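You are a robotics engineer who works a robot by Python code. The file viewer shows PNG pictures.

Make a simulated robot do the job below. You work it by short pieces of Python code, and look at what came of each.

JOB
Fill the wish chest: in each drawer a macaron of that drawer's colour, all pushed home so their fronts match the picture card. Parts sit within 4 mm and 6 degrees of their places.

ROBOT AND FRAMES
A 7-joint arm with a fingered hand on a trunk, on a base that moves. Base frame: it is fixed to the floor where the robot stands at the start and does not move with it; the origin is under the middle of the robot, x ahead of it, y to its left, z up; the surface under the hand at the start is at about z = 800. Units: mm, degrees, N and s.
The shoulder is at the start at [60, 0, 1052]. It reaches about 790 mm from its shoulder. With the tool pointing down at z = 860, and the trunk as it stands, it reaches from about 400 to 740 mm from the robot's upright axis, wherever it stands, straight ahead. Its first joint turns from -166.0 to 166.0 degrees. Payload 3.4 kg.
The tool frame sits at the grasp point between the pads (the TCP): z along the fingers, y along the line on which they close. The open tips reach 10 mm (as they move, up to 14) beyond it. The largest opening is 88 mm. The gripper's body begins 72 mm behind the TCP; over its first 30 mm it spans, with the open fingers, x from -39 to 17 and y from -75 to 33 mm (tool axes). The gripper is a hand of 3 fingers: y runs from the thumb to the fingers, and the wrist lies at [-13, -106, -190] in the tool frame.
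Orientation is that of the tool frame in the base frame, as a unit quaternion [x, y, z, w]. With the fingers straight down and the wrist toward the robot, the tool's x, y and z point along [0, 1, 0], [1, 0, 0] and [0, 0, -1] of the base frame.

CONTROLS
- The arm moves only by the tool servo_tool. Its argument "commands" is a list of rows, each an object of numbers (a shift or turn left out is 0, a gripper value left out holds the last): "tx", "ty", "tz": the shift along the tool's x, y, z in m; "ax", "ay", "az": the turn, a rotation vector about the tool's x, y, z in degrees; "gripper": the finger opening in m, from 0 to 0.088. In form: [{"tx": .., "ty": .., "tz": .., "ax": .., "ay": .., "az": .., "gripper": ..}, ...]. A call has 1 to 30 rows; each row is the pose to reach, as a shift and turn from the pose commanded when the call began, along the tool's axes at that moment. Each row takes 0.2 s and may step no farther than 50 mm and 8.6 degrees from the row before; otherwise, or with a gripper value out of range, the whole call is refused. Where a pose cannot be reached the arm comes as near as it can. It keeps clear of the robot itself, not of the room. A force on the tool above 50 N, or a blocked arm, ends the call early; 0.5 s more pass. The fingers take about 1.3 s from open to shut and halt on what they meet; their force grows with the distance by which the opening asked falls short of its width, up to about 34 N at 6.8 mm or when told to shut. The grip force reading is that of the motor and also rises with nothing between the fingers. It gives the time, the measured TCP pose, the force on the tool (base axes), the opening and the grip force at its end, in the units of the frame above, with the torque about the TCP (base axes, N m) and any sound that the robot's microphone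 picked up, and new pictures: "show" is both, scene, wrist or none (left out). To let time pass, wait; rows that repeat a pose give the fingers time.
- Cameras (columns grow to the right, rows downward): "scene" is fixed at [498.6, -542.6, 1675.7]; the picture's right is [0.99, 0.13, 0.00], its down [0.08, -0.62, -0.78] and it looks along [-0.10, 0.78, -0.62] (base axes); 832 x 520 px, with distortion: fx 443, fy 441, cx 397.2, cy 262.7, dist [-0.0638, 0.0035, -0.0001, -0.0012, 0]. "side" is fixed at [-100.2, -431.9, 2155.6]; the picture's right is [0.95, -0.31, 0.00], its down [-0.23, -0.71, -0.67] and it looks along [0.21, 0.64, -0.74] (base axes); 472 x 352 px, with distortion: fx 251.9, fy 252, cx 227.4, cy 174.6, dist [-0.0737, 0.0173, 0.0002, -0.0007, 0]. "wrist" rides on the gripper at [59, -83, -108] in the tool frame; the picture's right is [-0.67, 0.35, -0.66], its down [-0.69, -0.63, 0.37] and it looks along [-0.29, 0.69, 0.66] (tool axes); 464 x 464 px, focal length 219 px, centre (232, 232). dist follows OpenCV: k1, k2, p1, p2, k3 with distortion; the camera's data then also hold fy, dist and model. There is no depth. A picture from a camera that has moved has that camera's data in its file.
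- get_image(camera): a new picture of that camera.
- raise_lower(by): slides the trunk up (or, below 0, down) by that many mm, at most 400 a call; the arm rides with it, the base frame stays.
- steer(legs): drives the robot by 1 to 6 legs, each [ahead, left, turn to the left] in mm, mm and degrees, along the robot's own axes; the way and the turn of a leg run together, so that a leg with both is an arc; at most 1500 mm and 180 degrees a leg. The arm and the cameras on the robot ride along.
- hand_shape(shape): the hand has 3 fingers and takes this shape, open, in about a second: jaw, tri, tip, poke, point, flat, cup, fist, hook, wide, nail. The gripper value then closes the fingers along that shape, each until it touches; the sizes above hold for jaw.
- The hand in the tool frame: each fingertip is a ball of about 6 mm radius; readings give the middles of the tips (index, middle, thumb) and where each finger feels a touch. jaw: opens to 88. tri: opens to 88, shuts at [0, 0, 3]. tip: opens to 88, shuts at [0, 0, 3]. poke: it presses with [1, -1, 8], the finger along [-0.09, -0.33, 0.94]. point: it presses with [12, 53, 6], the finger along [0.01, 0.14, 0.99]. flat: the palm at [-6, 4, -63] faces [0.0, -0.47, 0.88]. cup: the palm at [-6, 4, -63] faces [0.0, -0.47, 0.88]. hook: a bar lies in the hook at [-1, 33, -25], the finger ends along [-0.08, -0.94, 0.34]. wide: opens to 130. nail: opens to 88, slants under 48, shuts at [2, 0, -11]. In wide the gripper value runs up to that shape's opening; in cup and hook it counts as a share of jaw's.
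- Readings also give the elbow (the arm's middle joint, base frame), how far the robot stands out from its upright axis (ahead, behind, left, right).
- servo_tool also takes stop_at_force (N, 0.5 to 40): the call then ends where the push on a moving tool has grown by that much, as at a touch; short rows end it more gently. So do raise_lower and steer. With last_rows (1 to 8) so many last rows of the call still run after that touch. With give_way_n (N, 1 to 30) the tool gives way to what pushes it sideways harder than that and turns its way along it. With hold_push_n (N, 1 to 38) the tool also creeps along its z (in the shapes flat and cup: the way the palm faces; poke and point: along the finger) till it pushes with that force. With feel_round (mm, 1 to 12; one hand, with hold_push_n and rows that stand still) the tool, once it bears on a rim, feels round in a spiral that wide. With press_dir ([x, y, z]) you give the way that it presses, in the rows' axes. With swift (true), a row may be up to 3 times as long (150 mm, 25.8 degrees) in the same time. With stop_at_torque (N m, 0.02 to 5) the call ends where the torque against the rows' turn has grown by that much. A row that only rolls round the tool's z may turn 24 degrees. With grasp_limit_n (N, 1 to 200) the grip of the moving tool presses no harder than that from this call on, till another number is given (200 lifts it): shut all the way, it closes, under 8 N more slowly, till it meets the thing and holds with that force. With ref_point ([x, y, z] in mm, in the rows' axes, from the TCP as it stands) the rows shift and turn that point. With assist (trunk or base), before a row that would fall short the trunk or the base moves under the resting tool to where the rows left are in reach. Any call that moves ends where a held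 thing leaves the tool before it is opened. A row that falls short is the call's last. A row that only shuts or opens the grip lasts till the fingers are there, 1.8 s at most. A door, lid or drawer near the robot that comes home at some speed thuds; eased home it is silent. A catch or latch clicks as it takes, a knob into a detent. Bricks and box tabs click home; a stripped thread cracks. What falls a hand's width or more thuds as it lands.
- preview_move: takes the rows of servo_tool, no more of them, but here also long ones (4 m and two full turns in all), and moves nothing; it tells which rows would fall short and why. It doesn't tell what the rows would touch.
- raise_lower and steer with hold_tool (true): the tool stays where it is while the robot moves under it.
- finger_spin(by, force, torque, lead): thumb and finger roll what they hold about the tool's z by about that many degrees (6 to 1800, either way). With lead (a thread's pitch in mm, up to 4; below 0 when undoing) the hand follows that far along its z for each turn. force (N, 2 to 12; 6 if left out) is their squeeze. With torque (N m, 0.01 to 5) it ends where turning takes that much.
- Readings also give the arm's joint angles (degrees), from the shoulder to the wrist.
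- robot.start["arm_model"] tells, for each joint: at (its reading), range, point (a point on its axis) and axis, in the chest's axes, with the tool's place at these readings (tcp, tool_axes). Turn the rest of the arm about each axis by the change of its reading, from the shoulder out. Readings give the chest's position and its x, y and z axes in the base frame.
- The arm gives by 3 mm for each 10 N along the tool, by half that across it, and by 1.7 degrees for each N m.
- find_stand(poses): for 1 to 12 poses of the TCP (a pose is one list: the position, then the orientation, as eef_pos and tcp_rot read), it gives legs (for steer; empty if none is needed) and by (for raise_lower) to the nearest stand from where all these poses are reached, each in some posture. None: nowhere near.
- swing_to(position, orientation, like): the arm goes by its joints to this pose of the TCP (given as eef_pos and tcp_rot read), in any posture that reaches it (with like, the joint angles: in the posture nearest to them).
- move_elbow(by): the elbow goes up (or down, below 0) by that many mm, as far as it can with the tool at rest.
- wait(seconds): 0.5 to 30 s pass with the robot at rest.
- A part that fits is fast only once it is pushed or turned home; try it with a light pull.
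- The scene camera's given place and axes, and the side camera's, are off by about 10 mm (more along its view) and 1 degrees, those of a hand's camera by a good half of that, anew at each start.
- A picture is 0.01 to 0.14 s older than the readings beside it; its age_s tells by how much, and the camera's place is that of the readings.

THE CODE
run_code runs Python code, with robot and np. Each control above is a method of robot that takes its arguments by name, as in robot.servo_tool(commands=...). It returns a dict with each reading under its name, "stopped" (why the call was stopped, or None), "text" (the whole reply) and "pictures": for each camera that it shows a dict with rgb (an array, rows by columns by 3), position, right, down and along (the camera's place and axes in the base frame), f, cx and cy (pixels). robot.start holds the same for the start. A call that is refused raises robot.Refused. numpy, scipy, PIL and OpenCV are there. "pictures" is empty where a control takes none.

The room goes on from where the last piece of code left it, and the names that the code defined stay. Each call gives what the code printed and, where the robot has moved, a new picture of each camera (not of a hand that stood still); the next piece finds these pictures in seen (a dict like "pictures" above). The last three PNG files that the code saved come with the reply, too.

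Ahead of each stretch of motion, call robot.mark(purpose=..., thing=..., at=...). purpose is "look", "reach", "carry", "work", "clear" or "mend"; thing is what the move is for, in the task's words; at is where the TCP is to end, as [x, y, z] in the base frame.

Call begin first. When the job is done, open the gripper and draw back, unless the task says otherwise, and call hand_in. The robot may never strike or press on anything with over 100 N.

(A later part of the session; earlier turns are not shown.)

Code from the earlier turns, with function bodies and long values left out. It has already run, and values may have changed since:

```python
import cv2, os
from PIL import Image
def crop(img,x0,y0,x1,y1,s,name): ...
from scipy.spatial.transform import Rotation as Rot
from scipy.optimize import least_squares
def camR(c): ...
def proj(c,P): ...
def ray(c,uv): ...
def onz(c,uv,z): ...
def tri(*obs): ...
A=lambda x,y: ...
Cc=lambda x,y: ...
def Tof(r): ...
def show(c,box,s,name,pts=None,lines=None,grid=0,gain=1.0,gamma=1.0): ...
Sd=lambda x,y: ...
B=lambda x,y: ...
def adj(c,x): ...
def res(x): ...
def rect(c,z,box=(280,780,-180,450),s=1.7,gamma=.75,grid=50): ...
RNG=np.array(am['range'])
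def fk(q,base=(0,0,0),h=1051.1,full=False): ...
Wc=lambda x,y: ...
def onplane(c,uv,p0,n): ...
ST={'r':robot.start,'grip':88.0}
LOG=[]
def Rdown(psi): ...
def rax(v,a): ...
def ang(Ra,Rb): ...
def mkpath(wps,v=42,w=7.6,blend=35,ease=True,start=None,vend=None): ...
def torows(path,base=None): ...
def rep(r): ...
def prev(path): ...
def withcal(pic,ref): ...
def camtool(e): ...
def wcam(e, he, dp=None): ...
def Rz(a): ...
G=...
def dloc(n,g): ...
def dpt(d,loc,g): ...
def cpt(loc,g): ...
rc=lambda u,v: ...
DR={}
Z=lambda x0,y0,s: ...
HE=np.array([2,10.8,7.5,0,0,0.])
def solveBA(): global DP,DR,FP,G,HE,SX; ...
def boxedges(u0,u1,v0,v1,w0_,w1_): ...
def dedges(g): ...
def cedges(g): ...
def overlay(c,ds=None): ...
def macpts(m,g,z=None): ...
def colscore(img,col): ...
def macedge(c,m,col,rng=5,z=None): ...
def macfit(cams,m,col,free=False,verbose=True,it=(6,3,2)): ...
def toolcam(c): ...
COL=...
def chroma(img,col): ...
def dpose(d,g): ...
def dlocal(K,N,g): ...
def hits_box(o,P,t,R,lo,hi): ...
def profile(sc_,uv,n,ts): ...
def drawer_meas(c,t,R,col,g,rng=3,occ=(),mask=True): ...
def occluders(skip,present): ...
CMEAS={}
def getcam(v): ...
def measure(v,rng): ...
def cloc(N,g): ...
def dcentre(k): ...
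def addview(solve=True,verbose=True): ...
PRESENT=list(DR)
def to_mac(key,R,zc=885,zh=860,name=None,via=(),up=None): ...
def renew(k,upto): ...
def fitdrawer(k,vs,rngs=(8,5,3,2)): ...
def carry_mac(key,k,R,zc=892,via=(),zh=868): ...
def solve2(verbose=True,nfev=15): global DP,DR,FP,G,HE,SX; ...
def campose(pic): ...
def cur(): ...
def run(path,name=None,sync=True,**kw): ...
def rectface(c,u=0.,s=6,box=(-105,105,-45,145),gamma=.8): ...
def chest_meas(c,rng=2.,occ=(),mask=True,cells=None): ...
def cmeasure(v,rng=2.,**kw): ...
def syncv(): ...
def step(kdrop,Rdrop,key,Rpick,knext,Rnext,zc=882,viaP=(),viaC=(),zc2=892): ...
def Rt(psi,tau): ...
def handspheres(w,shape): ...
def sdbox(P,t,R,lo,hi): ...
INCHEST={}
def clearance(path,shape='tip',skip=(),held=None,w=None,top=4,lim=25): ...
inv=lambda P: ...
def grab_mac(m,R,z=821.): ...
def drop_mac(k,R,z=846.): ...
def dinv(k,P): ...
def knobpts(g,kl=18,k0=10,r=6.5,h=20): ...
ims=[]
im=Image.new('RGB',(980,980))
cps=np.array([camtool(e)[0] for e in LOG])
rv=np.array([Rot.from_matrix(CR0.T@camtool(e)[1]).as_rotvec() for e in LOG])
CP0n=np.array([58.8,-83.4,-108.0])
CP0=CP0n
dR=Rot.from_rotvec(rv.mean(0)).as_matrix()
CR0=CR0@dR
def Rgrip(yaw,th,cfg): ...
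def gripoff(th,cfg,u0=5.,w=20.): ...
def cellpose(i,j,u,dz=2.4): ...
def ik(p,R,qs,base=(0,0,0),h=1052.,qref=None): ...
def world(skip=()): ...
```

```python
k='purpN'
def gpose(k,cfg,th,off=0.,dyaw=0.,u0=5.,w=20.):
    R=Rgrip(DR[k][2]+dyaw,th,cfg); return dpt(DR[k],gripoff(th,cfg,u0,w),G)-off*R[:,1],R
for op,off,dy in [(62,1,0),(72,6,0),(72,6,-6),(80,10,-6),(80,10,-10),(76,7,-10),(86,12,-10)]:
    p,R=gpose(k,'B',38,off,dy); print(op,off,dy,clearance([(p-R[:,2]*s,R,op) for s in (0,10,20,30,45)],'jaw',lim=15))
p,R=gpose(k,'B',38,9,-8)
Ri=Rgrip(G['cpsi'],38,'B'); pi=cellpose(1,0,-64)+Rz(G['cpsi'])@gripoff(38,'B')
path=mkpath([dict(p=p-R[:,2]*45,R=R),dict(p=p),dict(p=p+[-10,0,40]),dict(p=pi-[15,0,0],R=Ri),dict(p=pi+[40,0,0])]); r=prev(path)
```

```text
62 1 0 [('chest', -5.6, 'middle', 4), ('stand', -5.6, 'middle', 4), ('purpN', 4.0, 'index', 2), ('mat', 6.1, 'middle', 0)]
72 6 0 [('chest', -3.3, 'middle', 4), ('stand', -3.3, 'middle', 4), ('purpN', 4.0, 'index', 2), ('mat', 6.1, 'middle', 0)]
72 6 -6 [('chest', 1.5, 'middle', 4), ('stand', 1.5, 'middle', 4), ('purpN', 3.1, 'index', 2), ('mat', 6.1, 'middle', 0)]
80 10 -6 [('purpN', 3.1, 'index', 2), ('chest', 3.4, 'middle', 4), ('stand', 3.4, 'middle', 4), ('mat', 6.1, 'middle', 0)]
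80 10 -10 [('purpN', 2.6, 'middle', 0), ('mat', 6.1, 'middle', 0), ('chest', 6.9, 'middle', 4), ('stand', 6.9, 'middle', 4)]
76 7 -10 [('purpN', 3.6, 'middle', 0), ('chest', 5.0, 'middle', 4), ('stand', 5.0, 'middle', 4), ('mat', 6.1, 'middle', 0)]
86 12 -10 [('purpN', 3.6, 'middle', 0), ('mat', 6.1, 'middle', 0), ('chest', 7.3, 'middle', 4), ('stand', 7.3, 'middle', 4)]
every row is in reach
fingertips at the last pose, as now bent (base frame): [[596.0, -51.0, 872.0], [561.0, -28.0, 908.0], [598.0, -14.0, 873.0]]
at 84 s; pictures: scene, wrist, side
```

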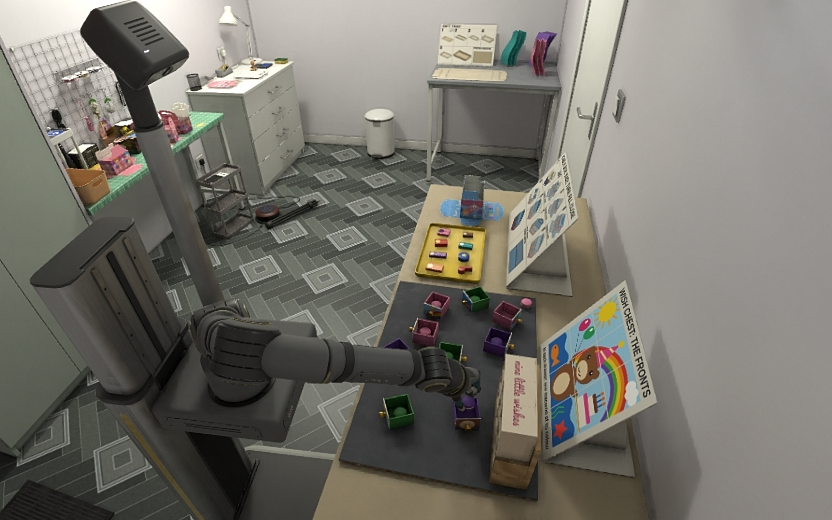

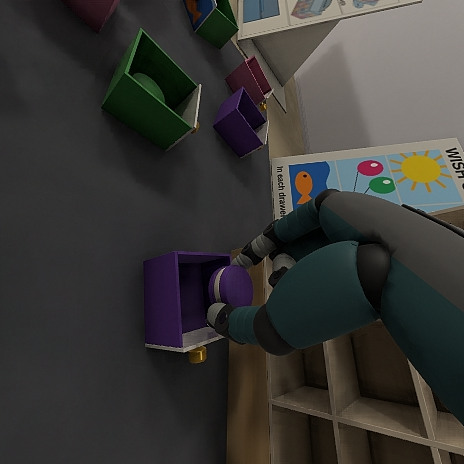

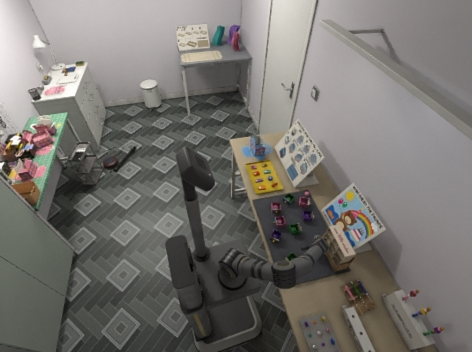

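```python
syncv()
r=drop_mac('purpN',Rt(DR['purpN'][2]-42.5,10)); renew('purpN',len(LOG))
pg,Rg=gpose('purpN','B',38,12,-10); ph=pg-Rg[:,2]*55-Rg[:,1]*6; p=cur()[0]
path=mkpath([dict(p=[p[0]-3,p[1],880],g=34,b=14),dict(p=ph,R=Rg,g=80)])
print(clearance(path,'tip',lim=25),clearance([(ph,Rg,88)],'jaw'))
if not r['stopped']:
    robot.mark(purpose='reach',thing='purple drawer with the bear belly',at=[float(z) for z in pg])
    r=run(path)
    r=robot.hand_shape(shape='jaw'); ST['r']=r; ST['grip']=88.; print(r['fingertips'],r['ft_force'])
def snap(name,sync=True):
    pic=robot.get_image(camera='wrist')['pictures']['wrist']; p,R=campose(pic); print('  settled-aim',(p-ST['pose'][0]).round(1))
    if sync: ST['pose']=(p,R)
    LOG.append({'name':name,'pic':pic,'p':np.array(ST['r']['eef_pos']),'R':Tof(ST['r'])[1],'r':ST['r'],'present':list(PRESENT)}); return len(LOG)-1
v=snap('g_purpN'); c=getcam(v); fitdrawer('purpN',[v],(6,3,2))
Sp,nm=handspheres(88,'jaw')
show(c,(0,0,464,464),2.8,'a.png',gamma=.6,lines=overlay(c,PRESENT),pts=proj(c,c['tp']+Sp[[i for i,n in enumerate(nm) if n in('thumb','index','middle')],:3]@c['tR'].T))
```

```text
t 86.7 pos [553.4, 11.6, 848.1] F [0.4, 0.1, 0.1] w 29.6 ff 0.0 q [53.7, 55.7, 58.9, 100.9, -34.8, 22.2, -46.9]   {}
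[('purpN', 1.5, 'index', 0), ('chest', 17.1, 'index', 12), ('stand', 17.1, 'index', 12), ('purpN.knob', 20.7, 'thumb', 0)] [('chest', 12.5, 'middle', 0), ('stand', 12.5, 'middle', 0)]
t 89.7 pos [532.8, -43.4, 873.6] F [0.0, 0.5, 0.5] w 79.8 ff 0.1 q [74.4, 59.8, 62.3, 107.3, -4.4, 15.8, -18.4]   {}
[[3.7, 45.8, 2.5], [-8.6, 43.8, 3.6], [-0.1, -50.0, 0.8]] [-0.6, -0.4, 0.0]
  settled-aim [ 0.1 -1.2  0.4]
   purpN [552.7 -20.3  96.3] -> [552.3 -19.5  95.8] n 37 med 0.1
at 91 s; pictures: scene, wrist, side, a.png
```

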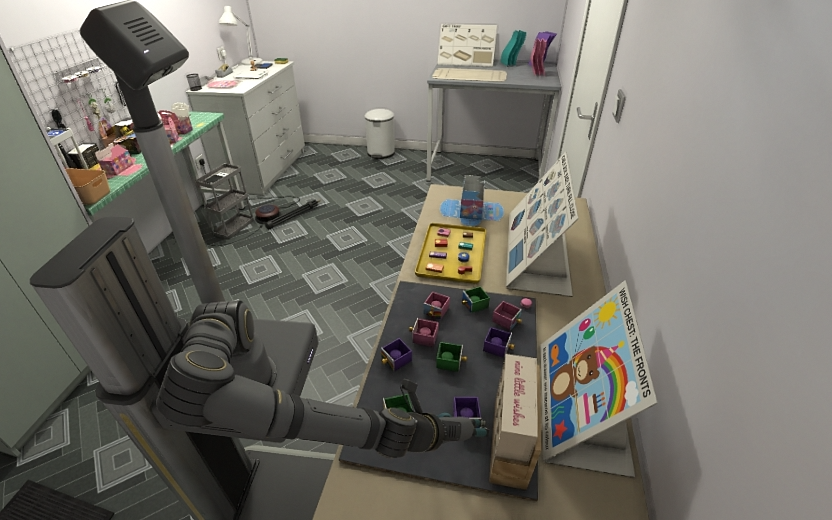

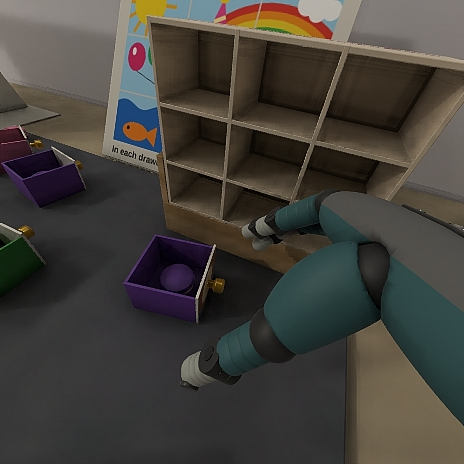

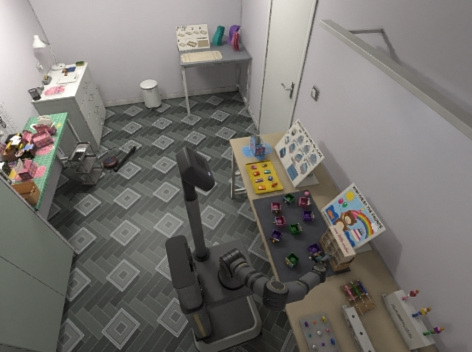

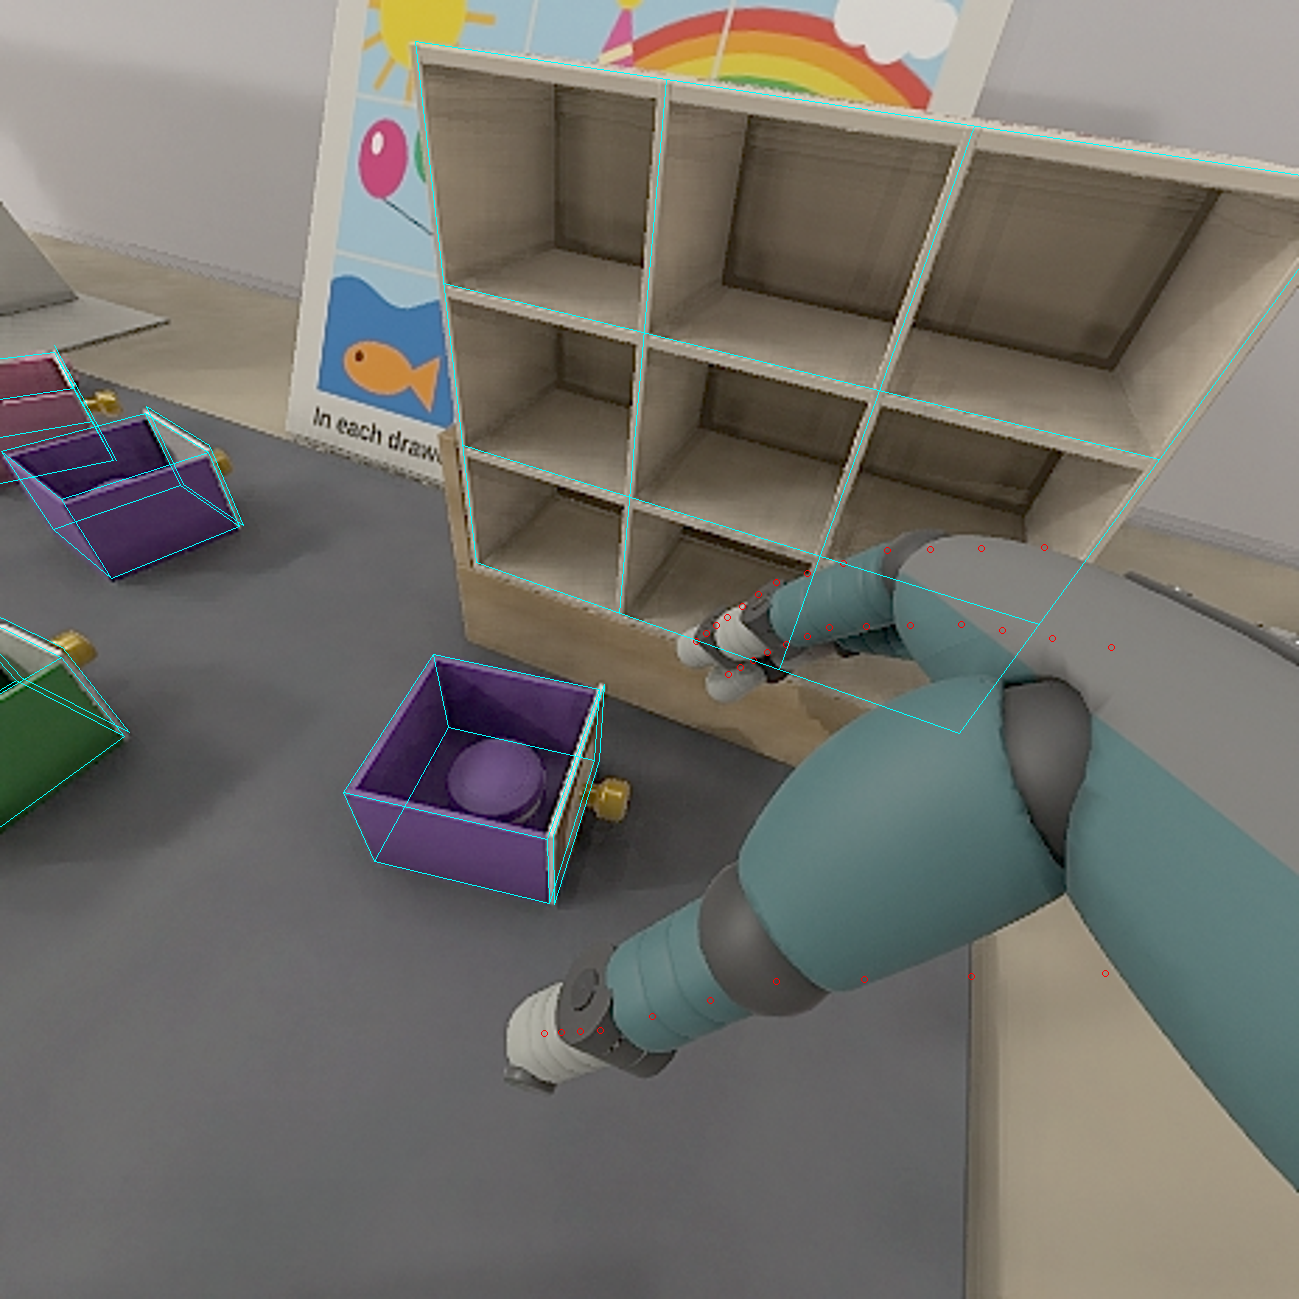

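```python
measure(v,2); cmeasure(v,2); solve2(False); measure(v,2); cmeasure(v,1.2); solve2(True); syncv()
pg,Rg=gpose('purpN','B',38,12,-10)
path=mkpath([dict(p=pg-Rg[:,2]*22,R=Rg,g=86,v=20,b=10),dict(p=pg,v=16)])
print(clearance(path,'jaw',lim=15))
path+= [(pg,Rg,86),(pg,Rg,76),(pg,Rg,66),(pg,Rg,0)]
r=run(path,name='held_purpN',grasp_limit_n=10,stop_at_force=8); print(r['fingertips'],r['wrist_torque'])
show(getcam(len(LOG)-1),(100,120,400,420),4,'a.png',gamma=.6)
```

```text
HE [2.4, 9.08, 7.39, -0.05, 0.09, 0.31] [0.4, 0.44, 0.65, 0.03, 0.03, 0.07]
{'zm': (809.15, 0.66), 'D': (55.64, 0.09), 'Wb': (52.28, 0.09), 'Hb': (37.43, 0.1), 'Hp': (40.14, 0.1), 'cx': (607.27, 0.51), 'cy': (-39.11, 0.44), 'cpsi': (-5.87, 0.1), 'cz': (850.39, 0.66), 'py': (57.1, 0.1), 'pz': (45.14, 0.09), 'bias': (0.25, 0.04)}
{'fish': [550.8, 363.0, 28.2], 'pinkL': [457.3, 315.4, 68.4], 'star': [416.3, 242.0, -9.7], 'purpL': [358.4, 137.9, 42.8], 'greenN': [376.4, -11.5, 20.2], 'purpN': [553.5, -19.1, 95.7], 'greenM': [536.3, 159.8, 173.4], 'purpR': [653.9, 212.4, 161.1], 'pinkR': [681.1, 305.2, 147.8]}
[('purpN', 3.6, 'middle', 3), ('mat', 6.1, 'middle', 3), ('chest', 7.5, 'middle', 2), ('stand', 7.5, 'middle', 2)]
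t 96.0 pos [542.0, -6.5, 829.4] F [0.0, 0.1, 0.6] w 49.4 ff 9.5 q [66.9, 64.9, 57.5, 107.3, -5.3, 7.1, -18.5]   {'touch': [[5.1, 27.3, 3.4], [-7.5, 27.6, 4.7], [0.8, -24.7, 2.6]]}
  settled-aim [1.3 0.  0.3] [0.1, -0.02, 0.24]
[[4.8, 31.0, 2.6], [-9.0, 32.7, 3.4], [0.7, -29.9, 2.7]] [-0.03, 0.03, 0.04]
at 96 s; pictures: scene, wrist, side, a.png
```

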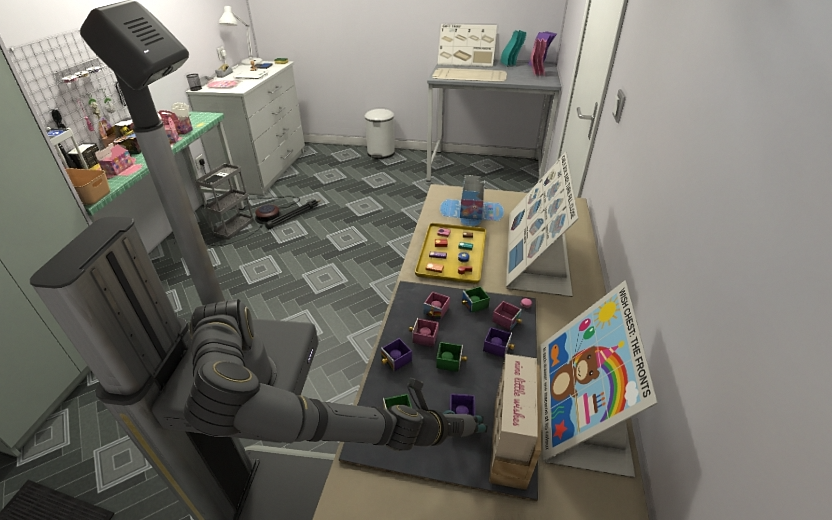

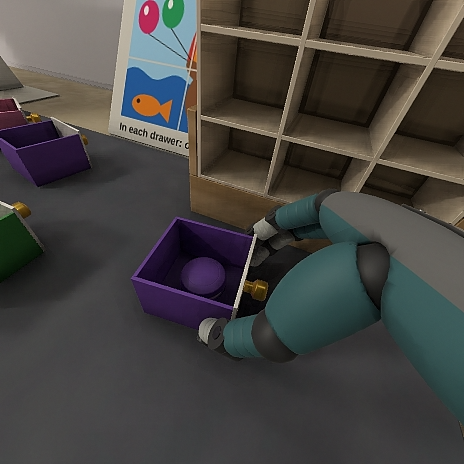

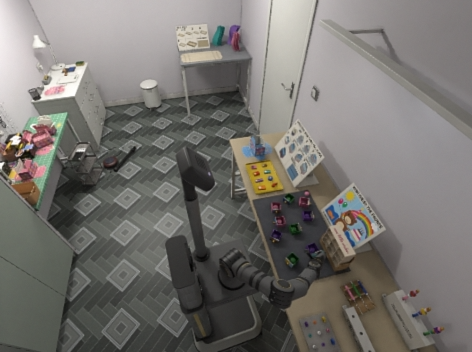

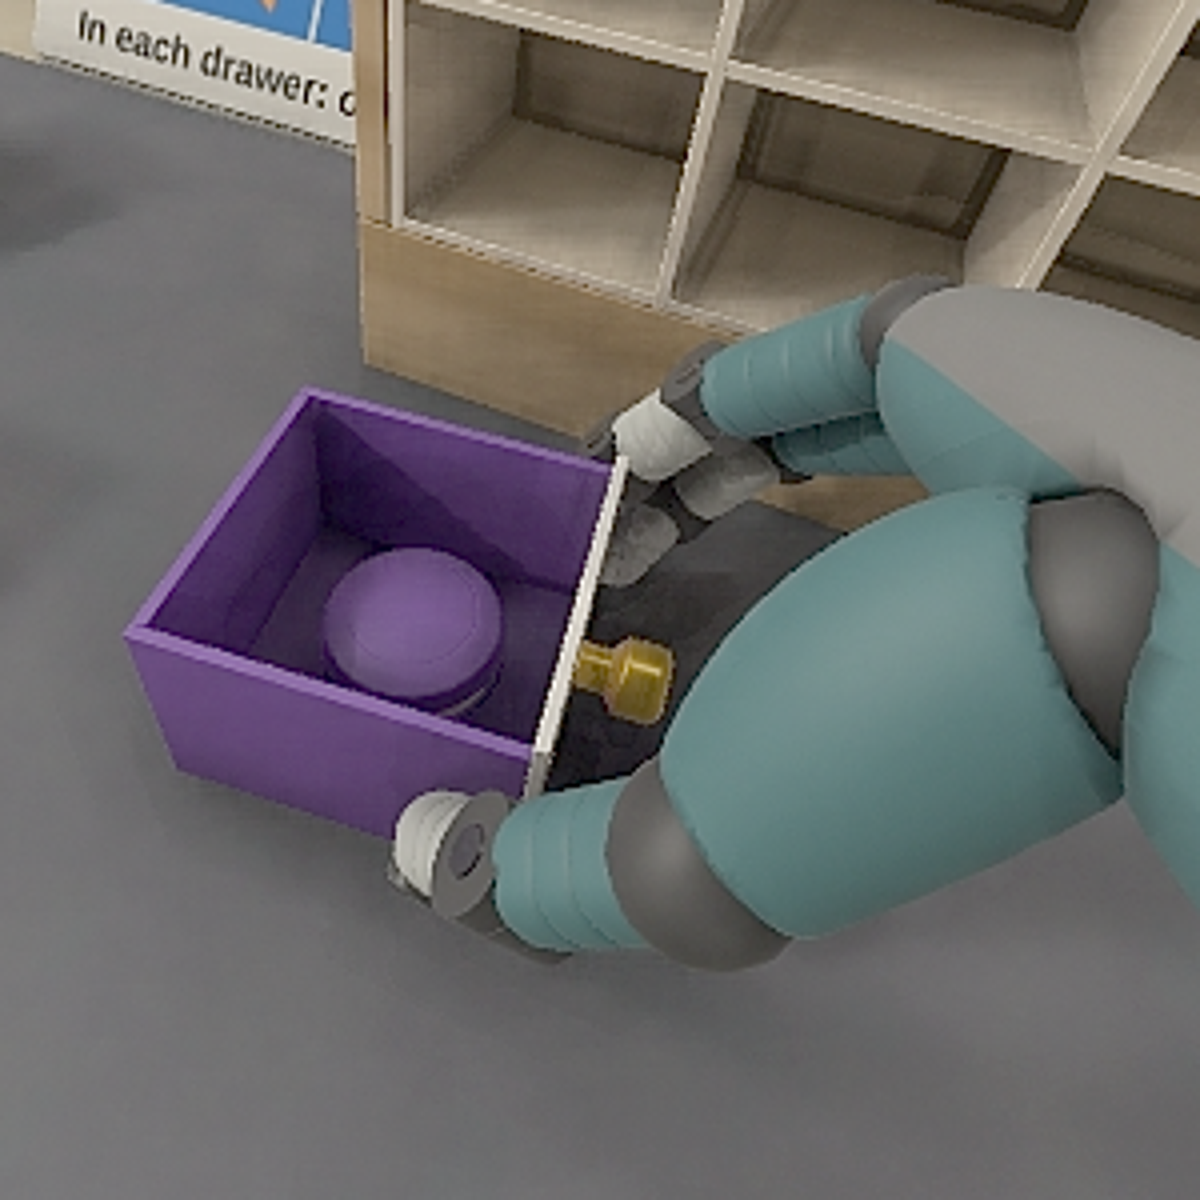

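```python
BULK=np.array([(464,218),(370,192),(335,184),(310,188),(300,205),(312,240),(285,262),(262,298),(248,322),(252,350),(280,368),(305,358),(378,328),(464,436)],np.int32)
def handmask(v,near=True):
    e=LOG[v]; c=getcam(v); M=np.zeros((464,464),np.uint8); cv2.fillPoly(M,[BULK],1)
    ft=np.array(e['r']['fingertips']); w=(ft[0,1]-ft[2,1])-12; Sp,nm=handspheres(w,e['r']['shape']); P=c['tp']+Sp[:,:3]@c['tR'].T; uv=proj(c,P); z=(P-c['position'])@c['along']
    for u,zz,s,n in zip(uv,z,Sp,nm):
        if n in (('thumb','index','middle') if near else ('thumb',)) and s[2]>-50 and zz>20: cv2.circle(M,(int(u[0]),int(u[1])),int(219*s[3]/zz*1.15+2),1,-1)
    return M
def locate(v,held=None,verbose=True,extra=()):
    """camera pose of view v from the chest and the drawers on the mat"""
    pres=LOG[v]['present']; DP.setdefault(v,np.zeros(6)); M=handmask(v)
    for rng in (3.,1.5,1.2):
        c=getcam(v); occ=[(*dpose(DR[k],G),np.array([-16,-27.,0]),np.array([57,27.,41])) for k in pres]+list(extra)
        for k,(i,j) in INCHEST.items(): occ.append((cpt((0,(1-i)*G['py'],j*G['pz']+1.3),G),Rz(G['cpsi']),np.array([-15,-8,12.]),np.array([0,8,28.])))
        ho=[] if held is None else [(c['tp']+c['tR']@held[0],c['tR']@held[1],np.array([-3,-30.,-3]),np.array([59,30.,43]))]
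        o,w=chest_meas(c,rng,occ+ho,mask=M)
        # walls beside filled cells are not bright lines on a dark ground
        def free(N):
            cs=[(int(N[1])-1,int(N[2])),(int(N[1]),int(N[2]))] if N[1]==int(N[1]) else [(int(N[1]),int(N[2])-1),(int(N[1]),int(N[2]))]
            return not any(z in INCHEST.values() for z in cs)
        o=[z for z in o if free(z[0])]
        ms=[]
        for k in pres:
            m=drawer_meas(c,*dpose(DR[k],G),COL[k],G,rng+.5,occluders(k,pres)+ho,mask=M)
            if m: K,N,n,q=[np.array(z) for z in zip(*m)]; t,R=dpose(DR[k],G); ms.append((t+dlocal(K,N,G)@R.T,n,q,(K!='P')*G['bias'],.5))
        if o: N,n,q=[np.array(z) for z in zip(*o)]; ms.append((cpt(cloc(N,G),G),n,q,0,1.))
        if not ms: print('  nothing to locate on'); return
        def res(x):
            cc=wcam(LOG[v],HE,x); return np.concatenate([(((proj(cc,P)-q)*n).sum(1)+b)/.4*wt for P,n,q,b,wt in ms]+[x/np.array([.8]*3+[.09]*3)])
        s=least_squares(res,DP[v],loss='soft_l1'); DP[v]=s.x
    sd=np.sqrt(np.diag(np.linalg.inv(s.jac.T@s.jac)))
    LOG[v]['cpts']=np.array([z[2] for z in o]) if o else np.zeros((0,2))
    if verbose: print('  locate: n chest',len(o),'all',len(s.fun)-6,'med',(np.median(abs(s.fun[:-6]))*.4).round(2),'dp',s.x.round(2).tolist(),'sd',sd[:3].round(2).tolist())
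def fitheld(v,k,held,rngs=(7,4,2,2),sig=(3,3),occ=()):
    c=getcam(v); t0,R0=held; x=np.zeros(6); M=handmask(v,near=False); piv=np.array([10,0,20.])
    def pose(x):
        R=R0@Rot.from_rotvec(np.radians(x[3:])).as_matrix(); return t0+R0@(piv+x[:3])-R@piv,R
    for rng in rngs:
        t,R=pose(x); m=drawer_meas(c,c['tp']+c['tR']@t,c['tR']@R,COL[k],G,rng,occ,mask=M); K,N,n,q=[np.array(z) for z in zip(*m)]
        def res(x):
            t,R=pose(x); P=c['tp']+(t+dlocal(K,N,G)@R.T)@c['tR'].T
            return np.r_[(((proj(c,P)-q)*n).sum(1)+(K!='P')*G['bias'])/.25,x[:3]/sig[0],x[3:]/sig[1]]
        s=least_squares(res,x,loss='soft_l1'); x=s.x
    sd=np.sqrt(np.diag(np.linalg.inv(s.jac.T@s.jac))); LOG[v]['hpts']=q
    print('  held: change',x.round(2).tolist(),'sd',sd.round(2).tolist(),'n',len(K),'med',(np.median(abs(s.fun[:-6]))*.25).round(2))
    return pose(x)
def heldlines(c,held):
    t,R=c['tp']+c['tR']@held[0],c['tR']@held[1]; return [proj(c,t+np.array([a,b],float)@R.T) for a,b in dedges(G)]
def nominal(cfg,th):
    R=Rgrip(0,th,cfg); return -R.T@gripoff(th,cfg),R.T
def contacts(held,r):
    return ((np.array(r['fingertips'])-held[0])@held[1])
PRESENT.remove('purpN'); v=len(LOG)-1; LOG[v]['present']=list(PRESENT)
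H=nominal('B',38); locate(v,H); H=fitheld(v,'purpN',H); syncv()
c=getcam(v); print('tips in drawer frame',contacts(H,ST['r'])); print('drawer',c['tp']+c['tR']@H[0],Rot.from_matrix(c['tR']@H[1]).as_euler('ZYX',degrees=True))
show(c,(100,0,464,400),3.4,'a.png',gamma=.6,lines=heldlines(c,H),pts=np.r_[LOG[v]['hpts'],LOG[v]['cpts']])
```

```text
locate: n chest 41 all 68 med 0.13 dp [-1.59, 0.32, -0.19, 0.01, -0.05, -0.09] sd [0.19, 0.1, 0.12]
  held: change [4.32, -0.31, -0.16, 0.19, -0.15, 5.08] sd [0.09, 0.13, 0.18, 0.3, 0.23, 0.16] n 38 med 0.05
tips in drawer frame [[  8.6 -30.7  21.2]
 [ -1.9 -31.5  12.1]
 [ 10.8  30.2  18.4]]
drawer [540.9 -13.5 809.1] [90.9 -0.3  0.1]
at 96 s; pictures: a.png
```

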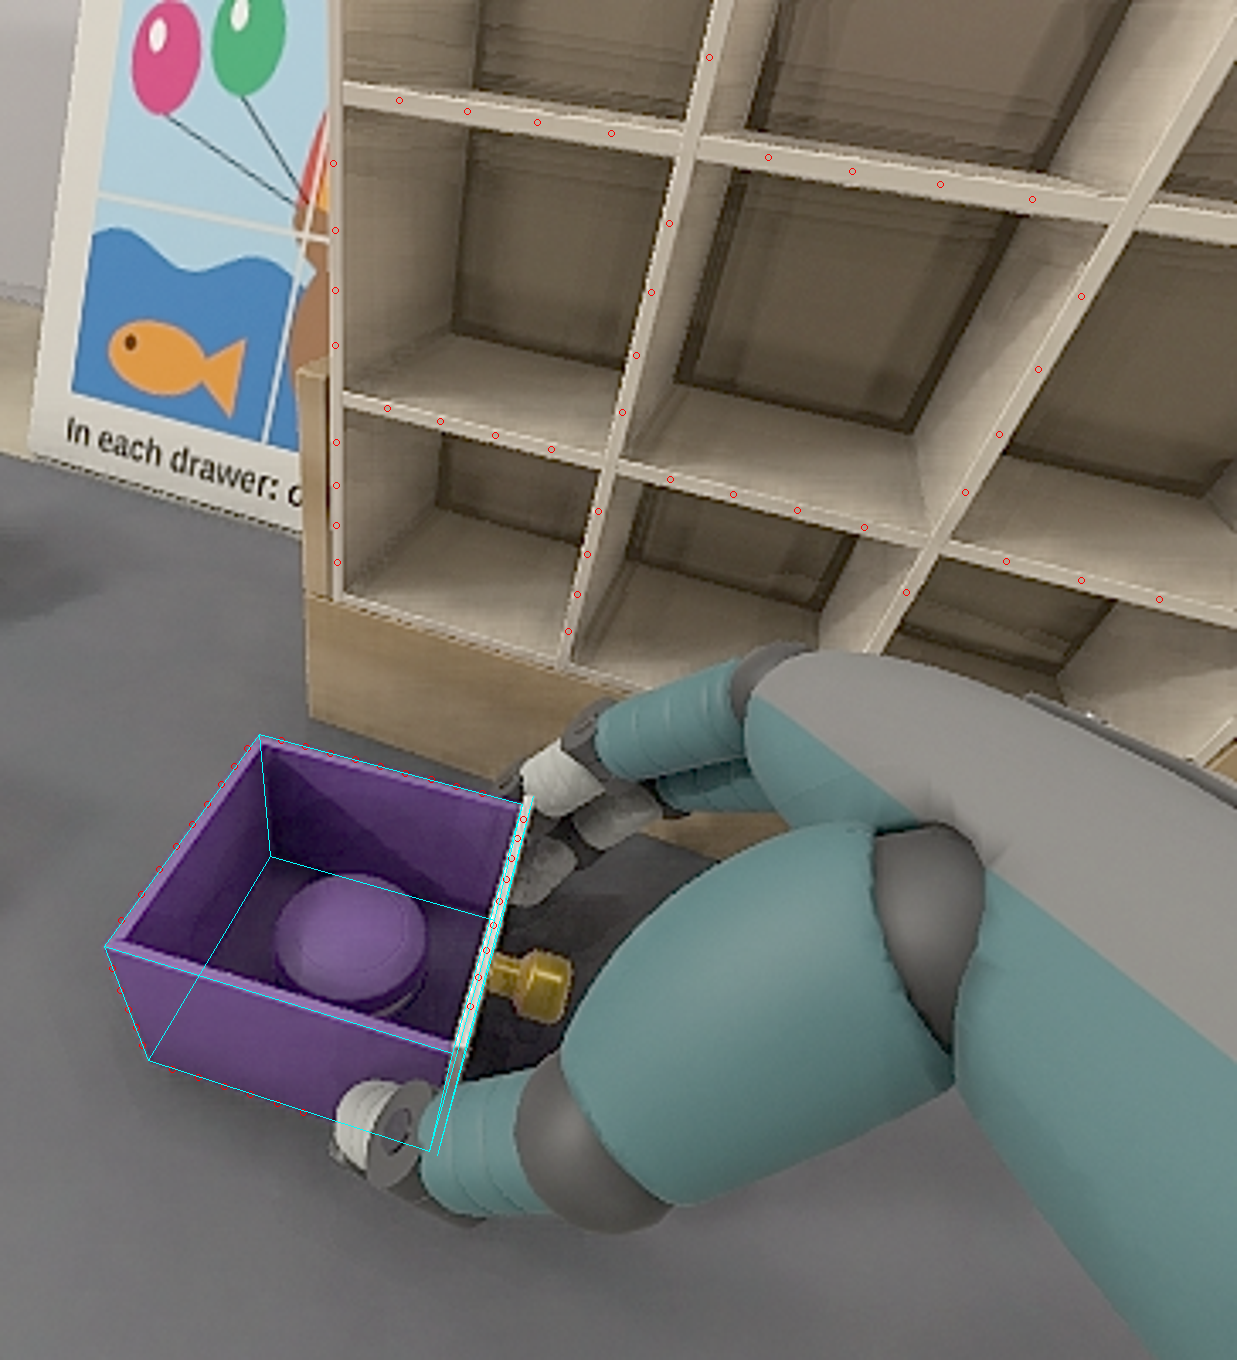

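```python
def tool_for(held,t,R):
    Rt_=R@held[1].T; return t-Rt_@held[0],Rt_
def dstate(v,held):
    c=getcam(v); t,R=c['tp']+c['tR']@held[0],c['tR']@held[1]; return t,R
def relcell(t,R,cell):
    Rc=Rz(G['cpsi']); o=cellpose(*cell,0,0); l=(t+R@np.array([G['D'],0,0])-o)@Rc; f=(t-o)@Rc
    print('  rear-bottom centre in cell (u,v,w)',l.round(2).tolist(),'front',f.round(2).tolist(),'yaw,pitch,roll',Rot.from_matrix(Rc.T@R).as_euler('ZYX',degrees=True).round(2).tolist()); return l
pi,Ri=tool_for(H,cellpose(1,0,-24),Rz(G['cpsi']))
robot.mark(purpose='carry',thing='purple drawer with the bear belly',at=[float(z) for z in pi])
p,R=cur(); r=run(mkpath([dict(p=p+[-3,0,12],v=12)]),name='lift_purpN'); v=len(LOG)-1
locate(v,H); H=fitheld(v,'purpN',H); syncv(); print(contacts(H,r)); print(Rot.from_matrix(dstate(v,H)[1]).as_euler('ZYX',degrees=True))
```

```text
t 96.9 pos [537.7, -7.3, 839.1] F [0.1, 0.6, 0.1] w 46.5 ff 9.9 q [67.9, 63.0, 58.4, 108.6, -4.7, 7.6, -17.9]   {'touch': [[4.9, 25.5, 3.2], [-7.8, 27.8, 5.8], [0.3, -25.6, 3.5]]}
  settled-aim [ 0.4  0.4 -2.4] [-0.13, -0.03, 0.0]
  locate: n chest 46 all 79 med 0.1 dp [-0.29, -0.6, 0.67, 0.14, 0.02, -0.03] sd [0.17, 0.09, 0.1]
  held: change [0.13, -0.09, -0.24, 0.19, -1.17, 0.82] sd [0.1, 0.14, 0.2, 0.35, 0.28, 0.17] n 37 med 0.09
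[[  8.4 -29.1  21.8]
 [ -2.5 -29.4  12.9]
 [ 10.2  31.3  18.6]]
[91.7 -1.5  0.3]
at 97 s; pictures: scene, wrist, side
```

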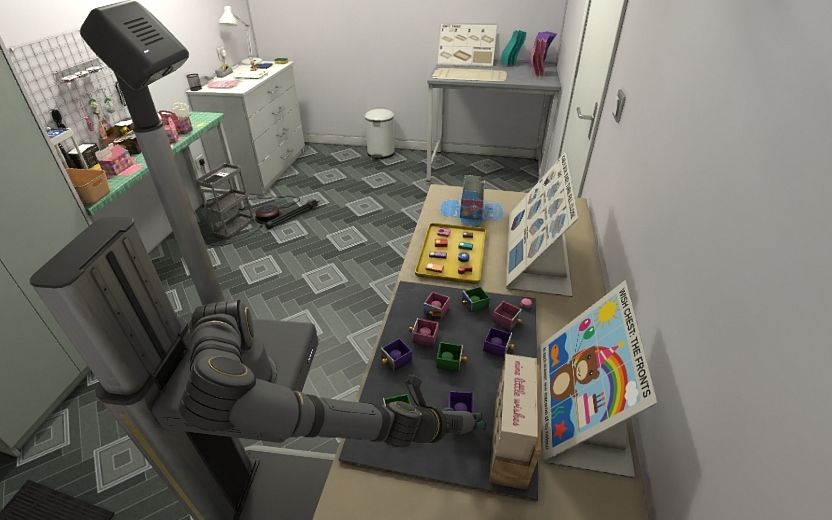

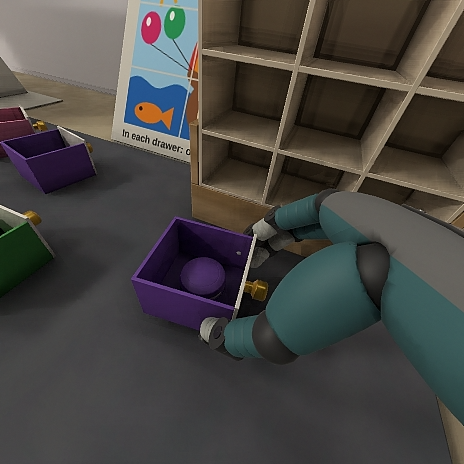

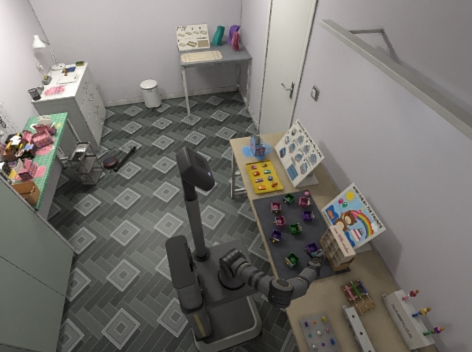

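```python
def heldspheres(held):
    P=[(u,v_,w,0.) for u in (0,28,55.6) for v_ in (-26.1,0,26.1) for w in (0,37.4)]; P=np.array(P); P[:,:3]=held[0]+P[:,:3]@held[1].T; return P
def inspose(held,cell,gap,dz=2.6,dv=0.):
    return tool_for(held,cellpose(*cell,-G['D']-gap,dz)+Rz(G['cpsi'])[:,1]*dv,Rz(G['cpsi']))
p,R=cur(); p1,R1=inspose(H,(1,0),30); p2,R2=inspose(H,(1,0),9)
path=mkpath([dict(p=p+[-10,0,22],b=15),dict(p=p1,R=R1,b=12),dict(p=p2,v=14)])
print(len(path),clearance(path,'jaw',held=heldspheres(H),w=50)); prev(path)
r=run(path,name='pre_purpN',grasp_limit_n=7); v=len(LOG)-1
def look(v,k,H,cell,fig='a.png'):
    locate(v,H); H=fitheld(v,k,H); syncv(); print('  tips',contacts(H,LOG[v]['r']).round(1).tolist()); l=relcell(*dstate(v,H),cell); c=getcam(v)
    if fig: show(c,(0,60,400,460),3.2,fig,gamma=.6,lines=heldlines(c,H)+overlay(c,[]),pts=np.r_[LOG[v]['hpts'],LOG[v].get('cpts',np.zeros((0,2)))])
    return H,l
H,l=look(v,'purpN',H,(1,0))
```

```text
17 [('chest', 9.0, 'held', 16), ('stand', 9.0, 'held', 16), ('mat', 21.9, 'held', 0)]
every row is in reach
fingertips at the last pose, as now bent (base frame): [[550.0, -62.0, 877.0], [538.0, -60.0, 869.0], [557.0, -2.0, 874.0]]
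t 100.7 pos [551.2, -30.2, 876.0] F [0.8, 0.8, -0.7] w 46.2 ff 6.7 q [22.9, 47.3, 45.2, 104.5, 86.5, -75.9, 4.1]   {'touch': [[5.3, 26.9, 2.4], [-5.9, 27.7, 5.6], [0.3, -24.0, 3.0]]}
  settled-aim [ 2.8  1.6 -0.5] [0.03, 0.23, -0.01]
  locate: n chest 46 all 59 med 0.17 dp [-2.03, -1.77, 1.48, -0.09, 0.0, -0.07] sd [0.06, 0.07, 0.08]
  held: change [0.6, -0.06, 0.53, -0.42, -4.12, 0.74] sd [0.1, 0.13, 0.19, 0.36, 0.32, 0.17] n 38 med 0.12
  tips [[7.5, -29.0, 21.2], [-3.2, -28.2, 13.2], [9.9, 31.4, 18.3]]
  rear-bottom centre in cell (u,v,w) [-6.33, 0.23, 7.21] front [-61.84, -0.43, 3.44] yaw,pitch,roll [0.68, -3.89, -0.52]
at 101 s; pictures: scene, wrist, side, a.png
```

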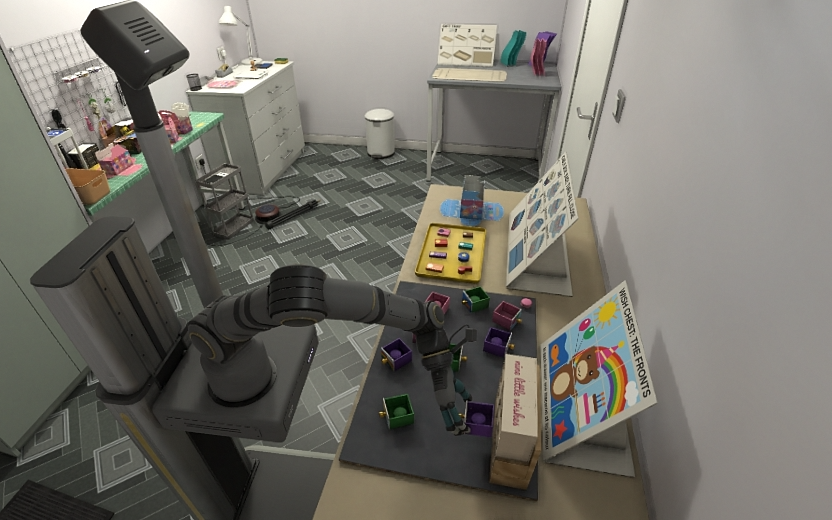

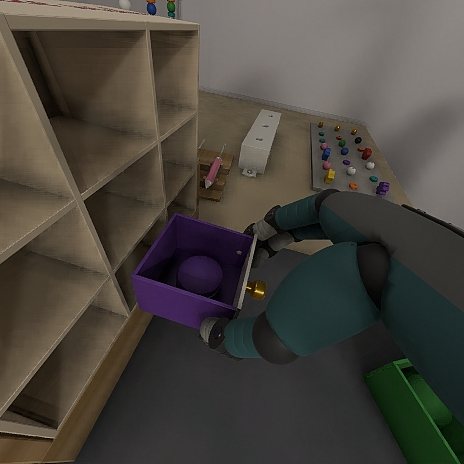

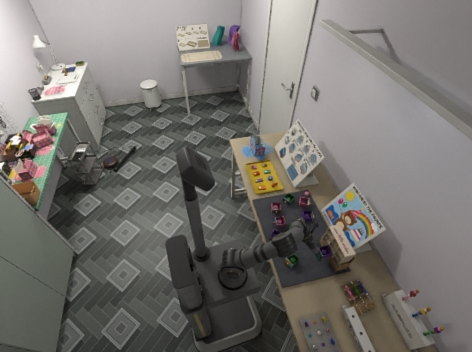

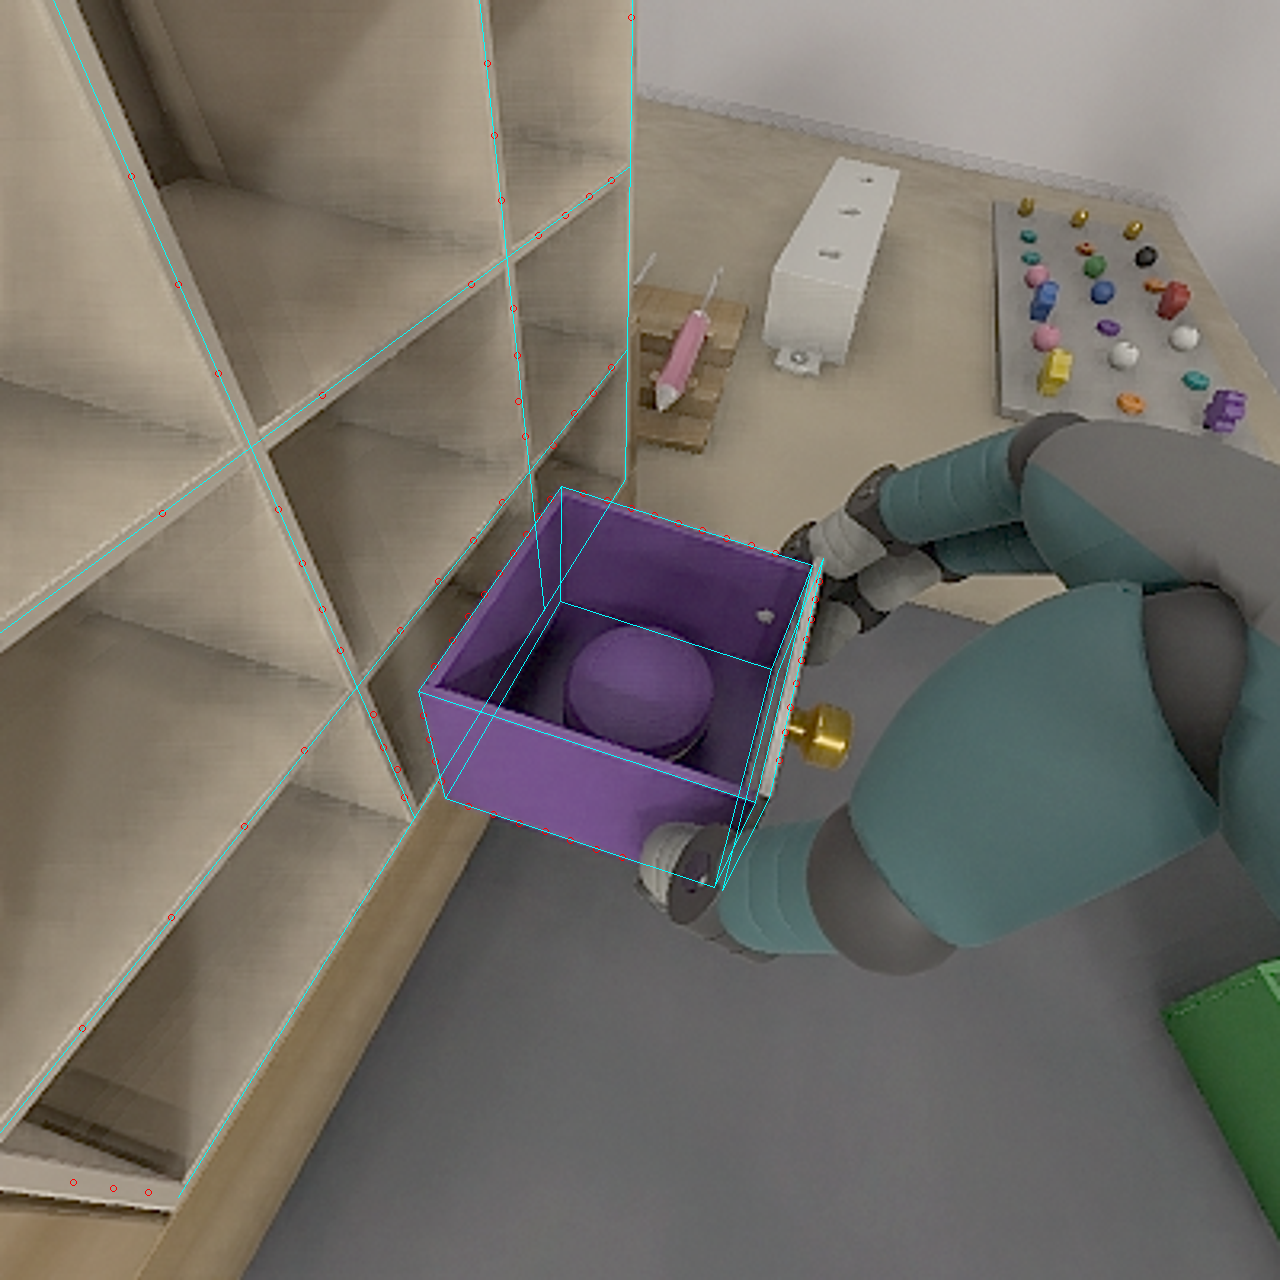

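```python
def rearpose(held,cell,u,w=2.6,v=0.,pitch=0.,yaw=0.):
    Rc=Rz(G['cpsi']); R=Rc@Rz(yaw)@rax([0,1,0],pitch); t=cellpose(*cell,u,w)+Rc[:,1]*v-R@np.array([G['D'],0,0]); return tool_for(held,t,R)
p2,R2=rearpose(H,(1,0),-2.5,2.6,0,-1.0)
r=run(mkpath([dict(p=p2,R=R2,v=6)]),name='pre2_purpN',stop_at_force=3); v=len(LOG)-1
H,l=look(v,'purpN',H,(1,0))
```

```text
t 101.7 pos [554.8, -30.7, 874.5] F [0.6, 0.0, -0.5] w 46.4 ff 6.9 q [23.2, 49.2, 46.5, 101.0, 88.3, -77.7, 0.1]   {'touch': [[5.1, 26.9, 3.3], [-6.1, 27.6, 4.6], [-0.2, -24.7, 3.7]]}
  settled-aim [-0.4  1.3 -0.3] [-0.24, -0.35, -0.19]
  locate: n chest 37 all 50 med 0.17 dp [0.25, -1.71, 1.07, -0.08, -0.04, -0.04] sd [0.07, 0.07, 0.07]
  held: change [-0.02, 0.01, 0.04, 0.05, -0.04, -0.01] sd [0.09, 0.13, 0.19, 0.36, 0.31, 0.16] n 38 med 0.13
  tips [[7.5, -29.0, 21.2], [-3.2, -28.3, 13.2], [9.9, 31.4, 18.3]]
  rear-bottom centre in cell (u,v,w) [-2.43, -0.66, 3.81] front [-58.05, -0.43, 2.4] yaw,pitch,roll [-0.23, -1.46, -0.23]
at 102 s; pictures: scene, wrist, side, a.png
```

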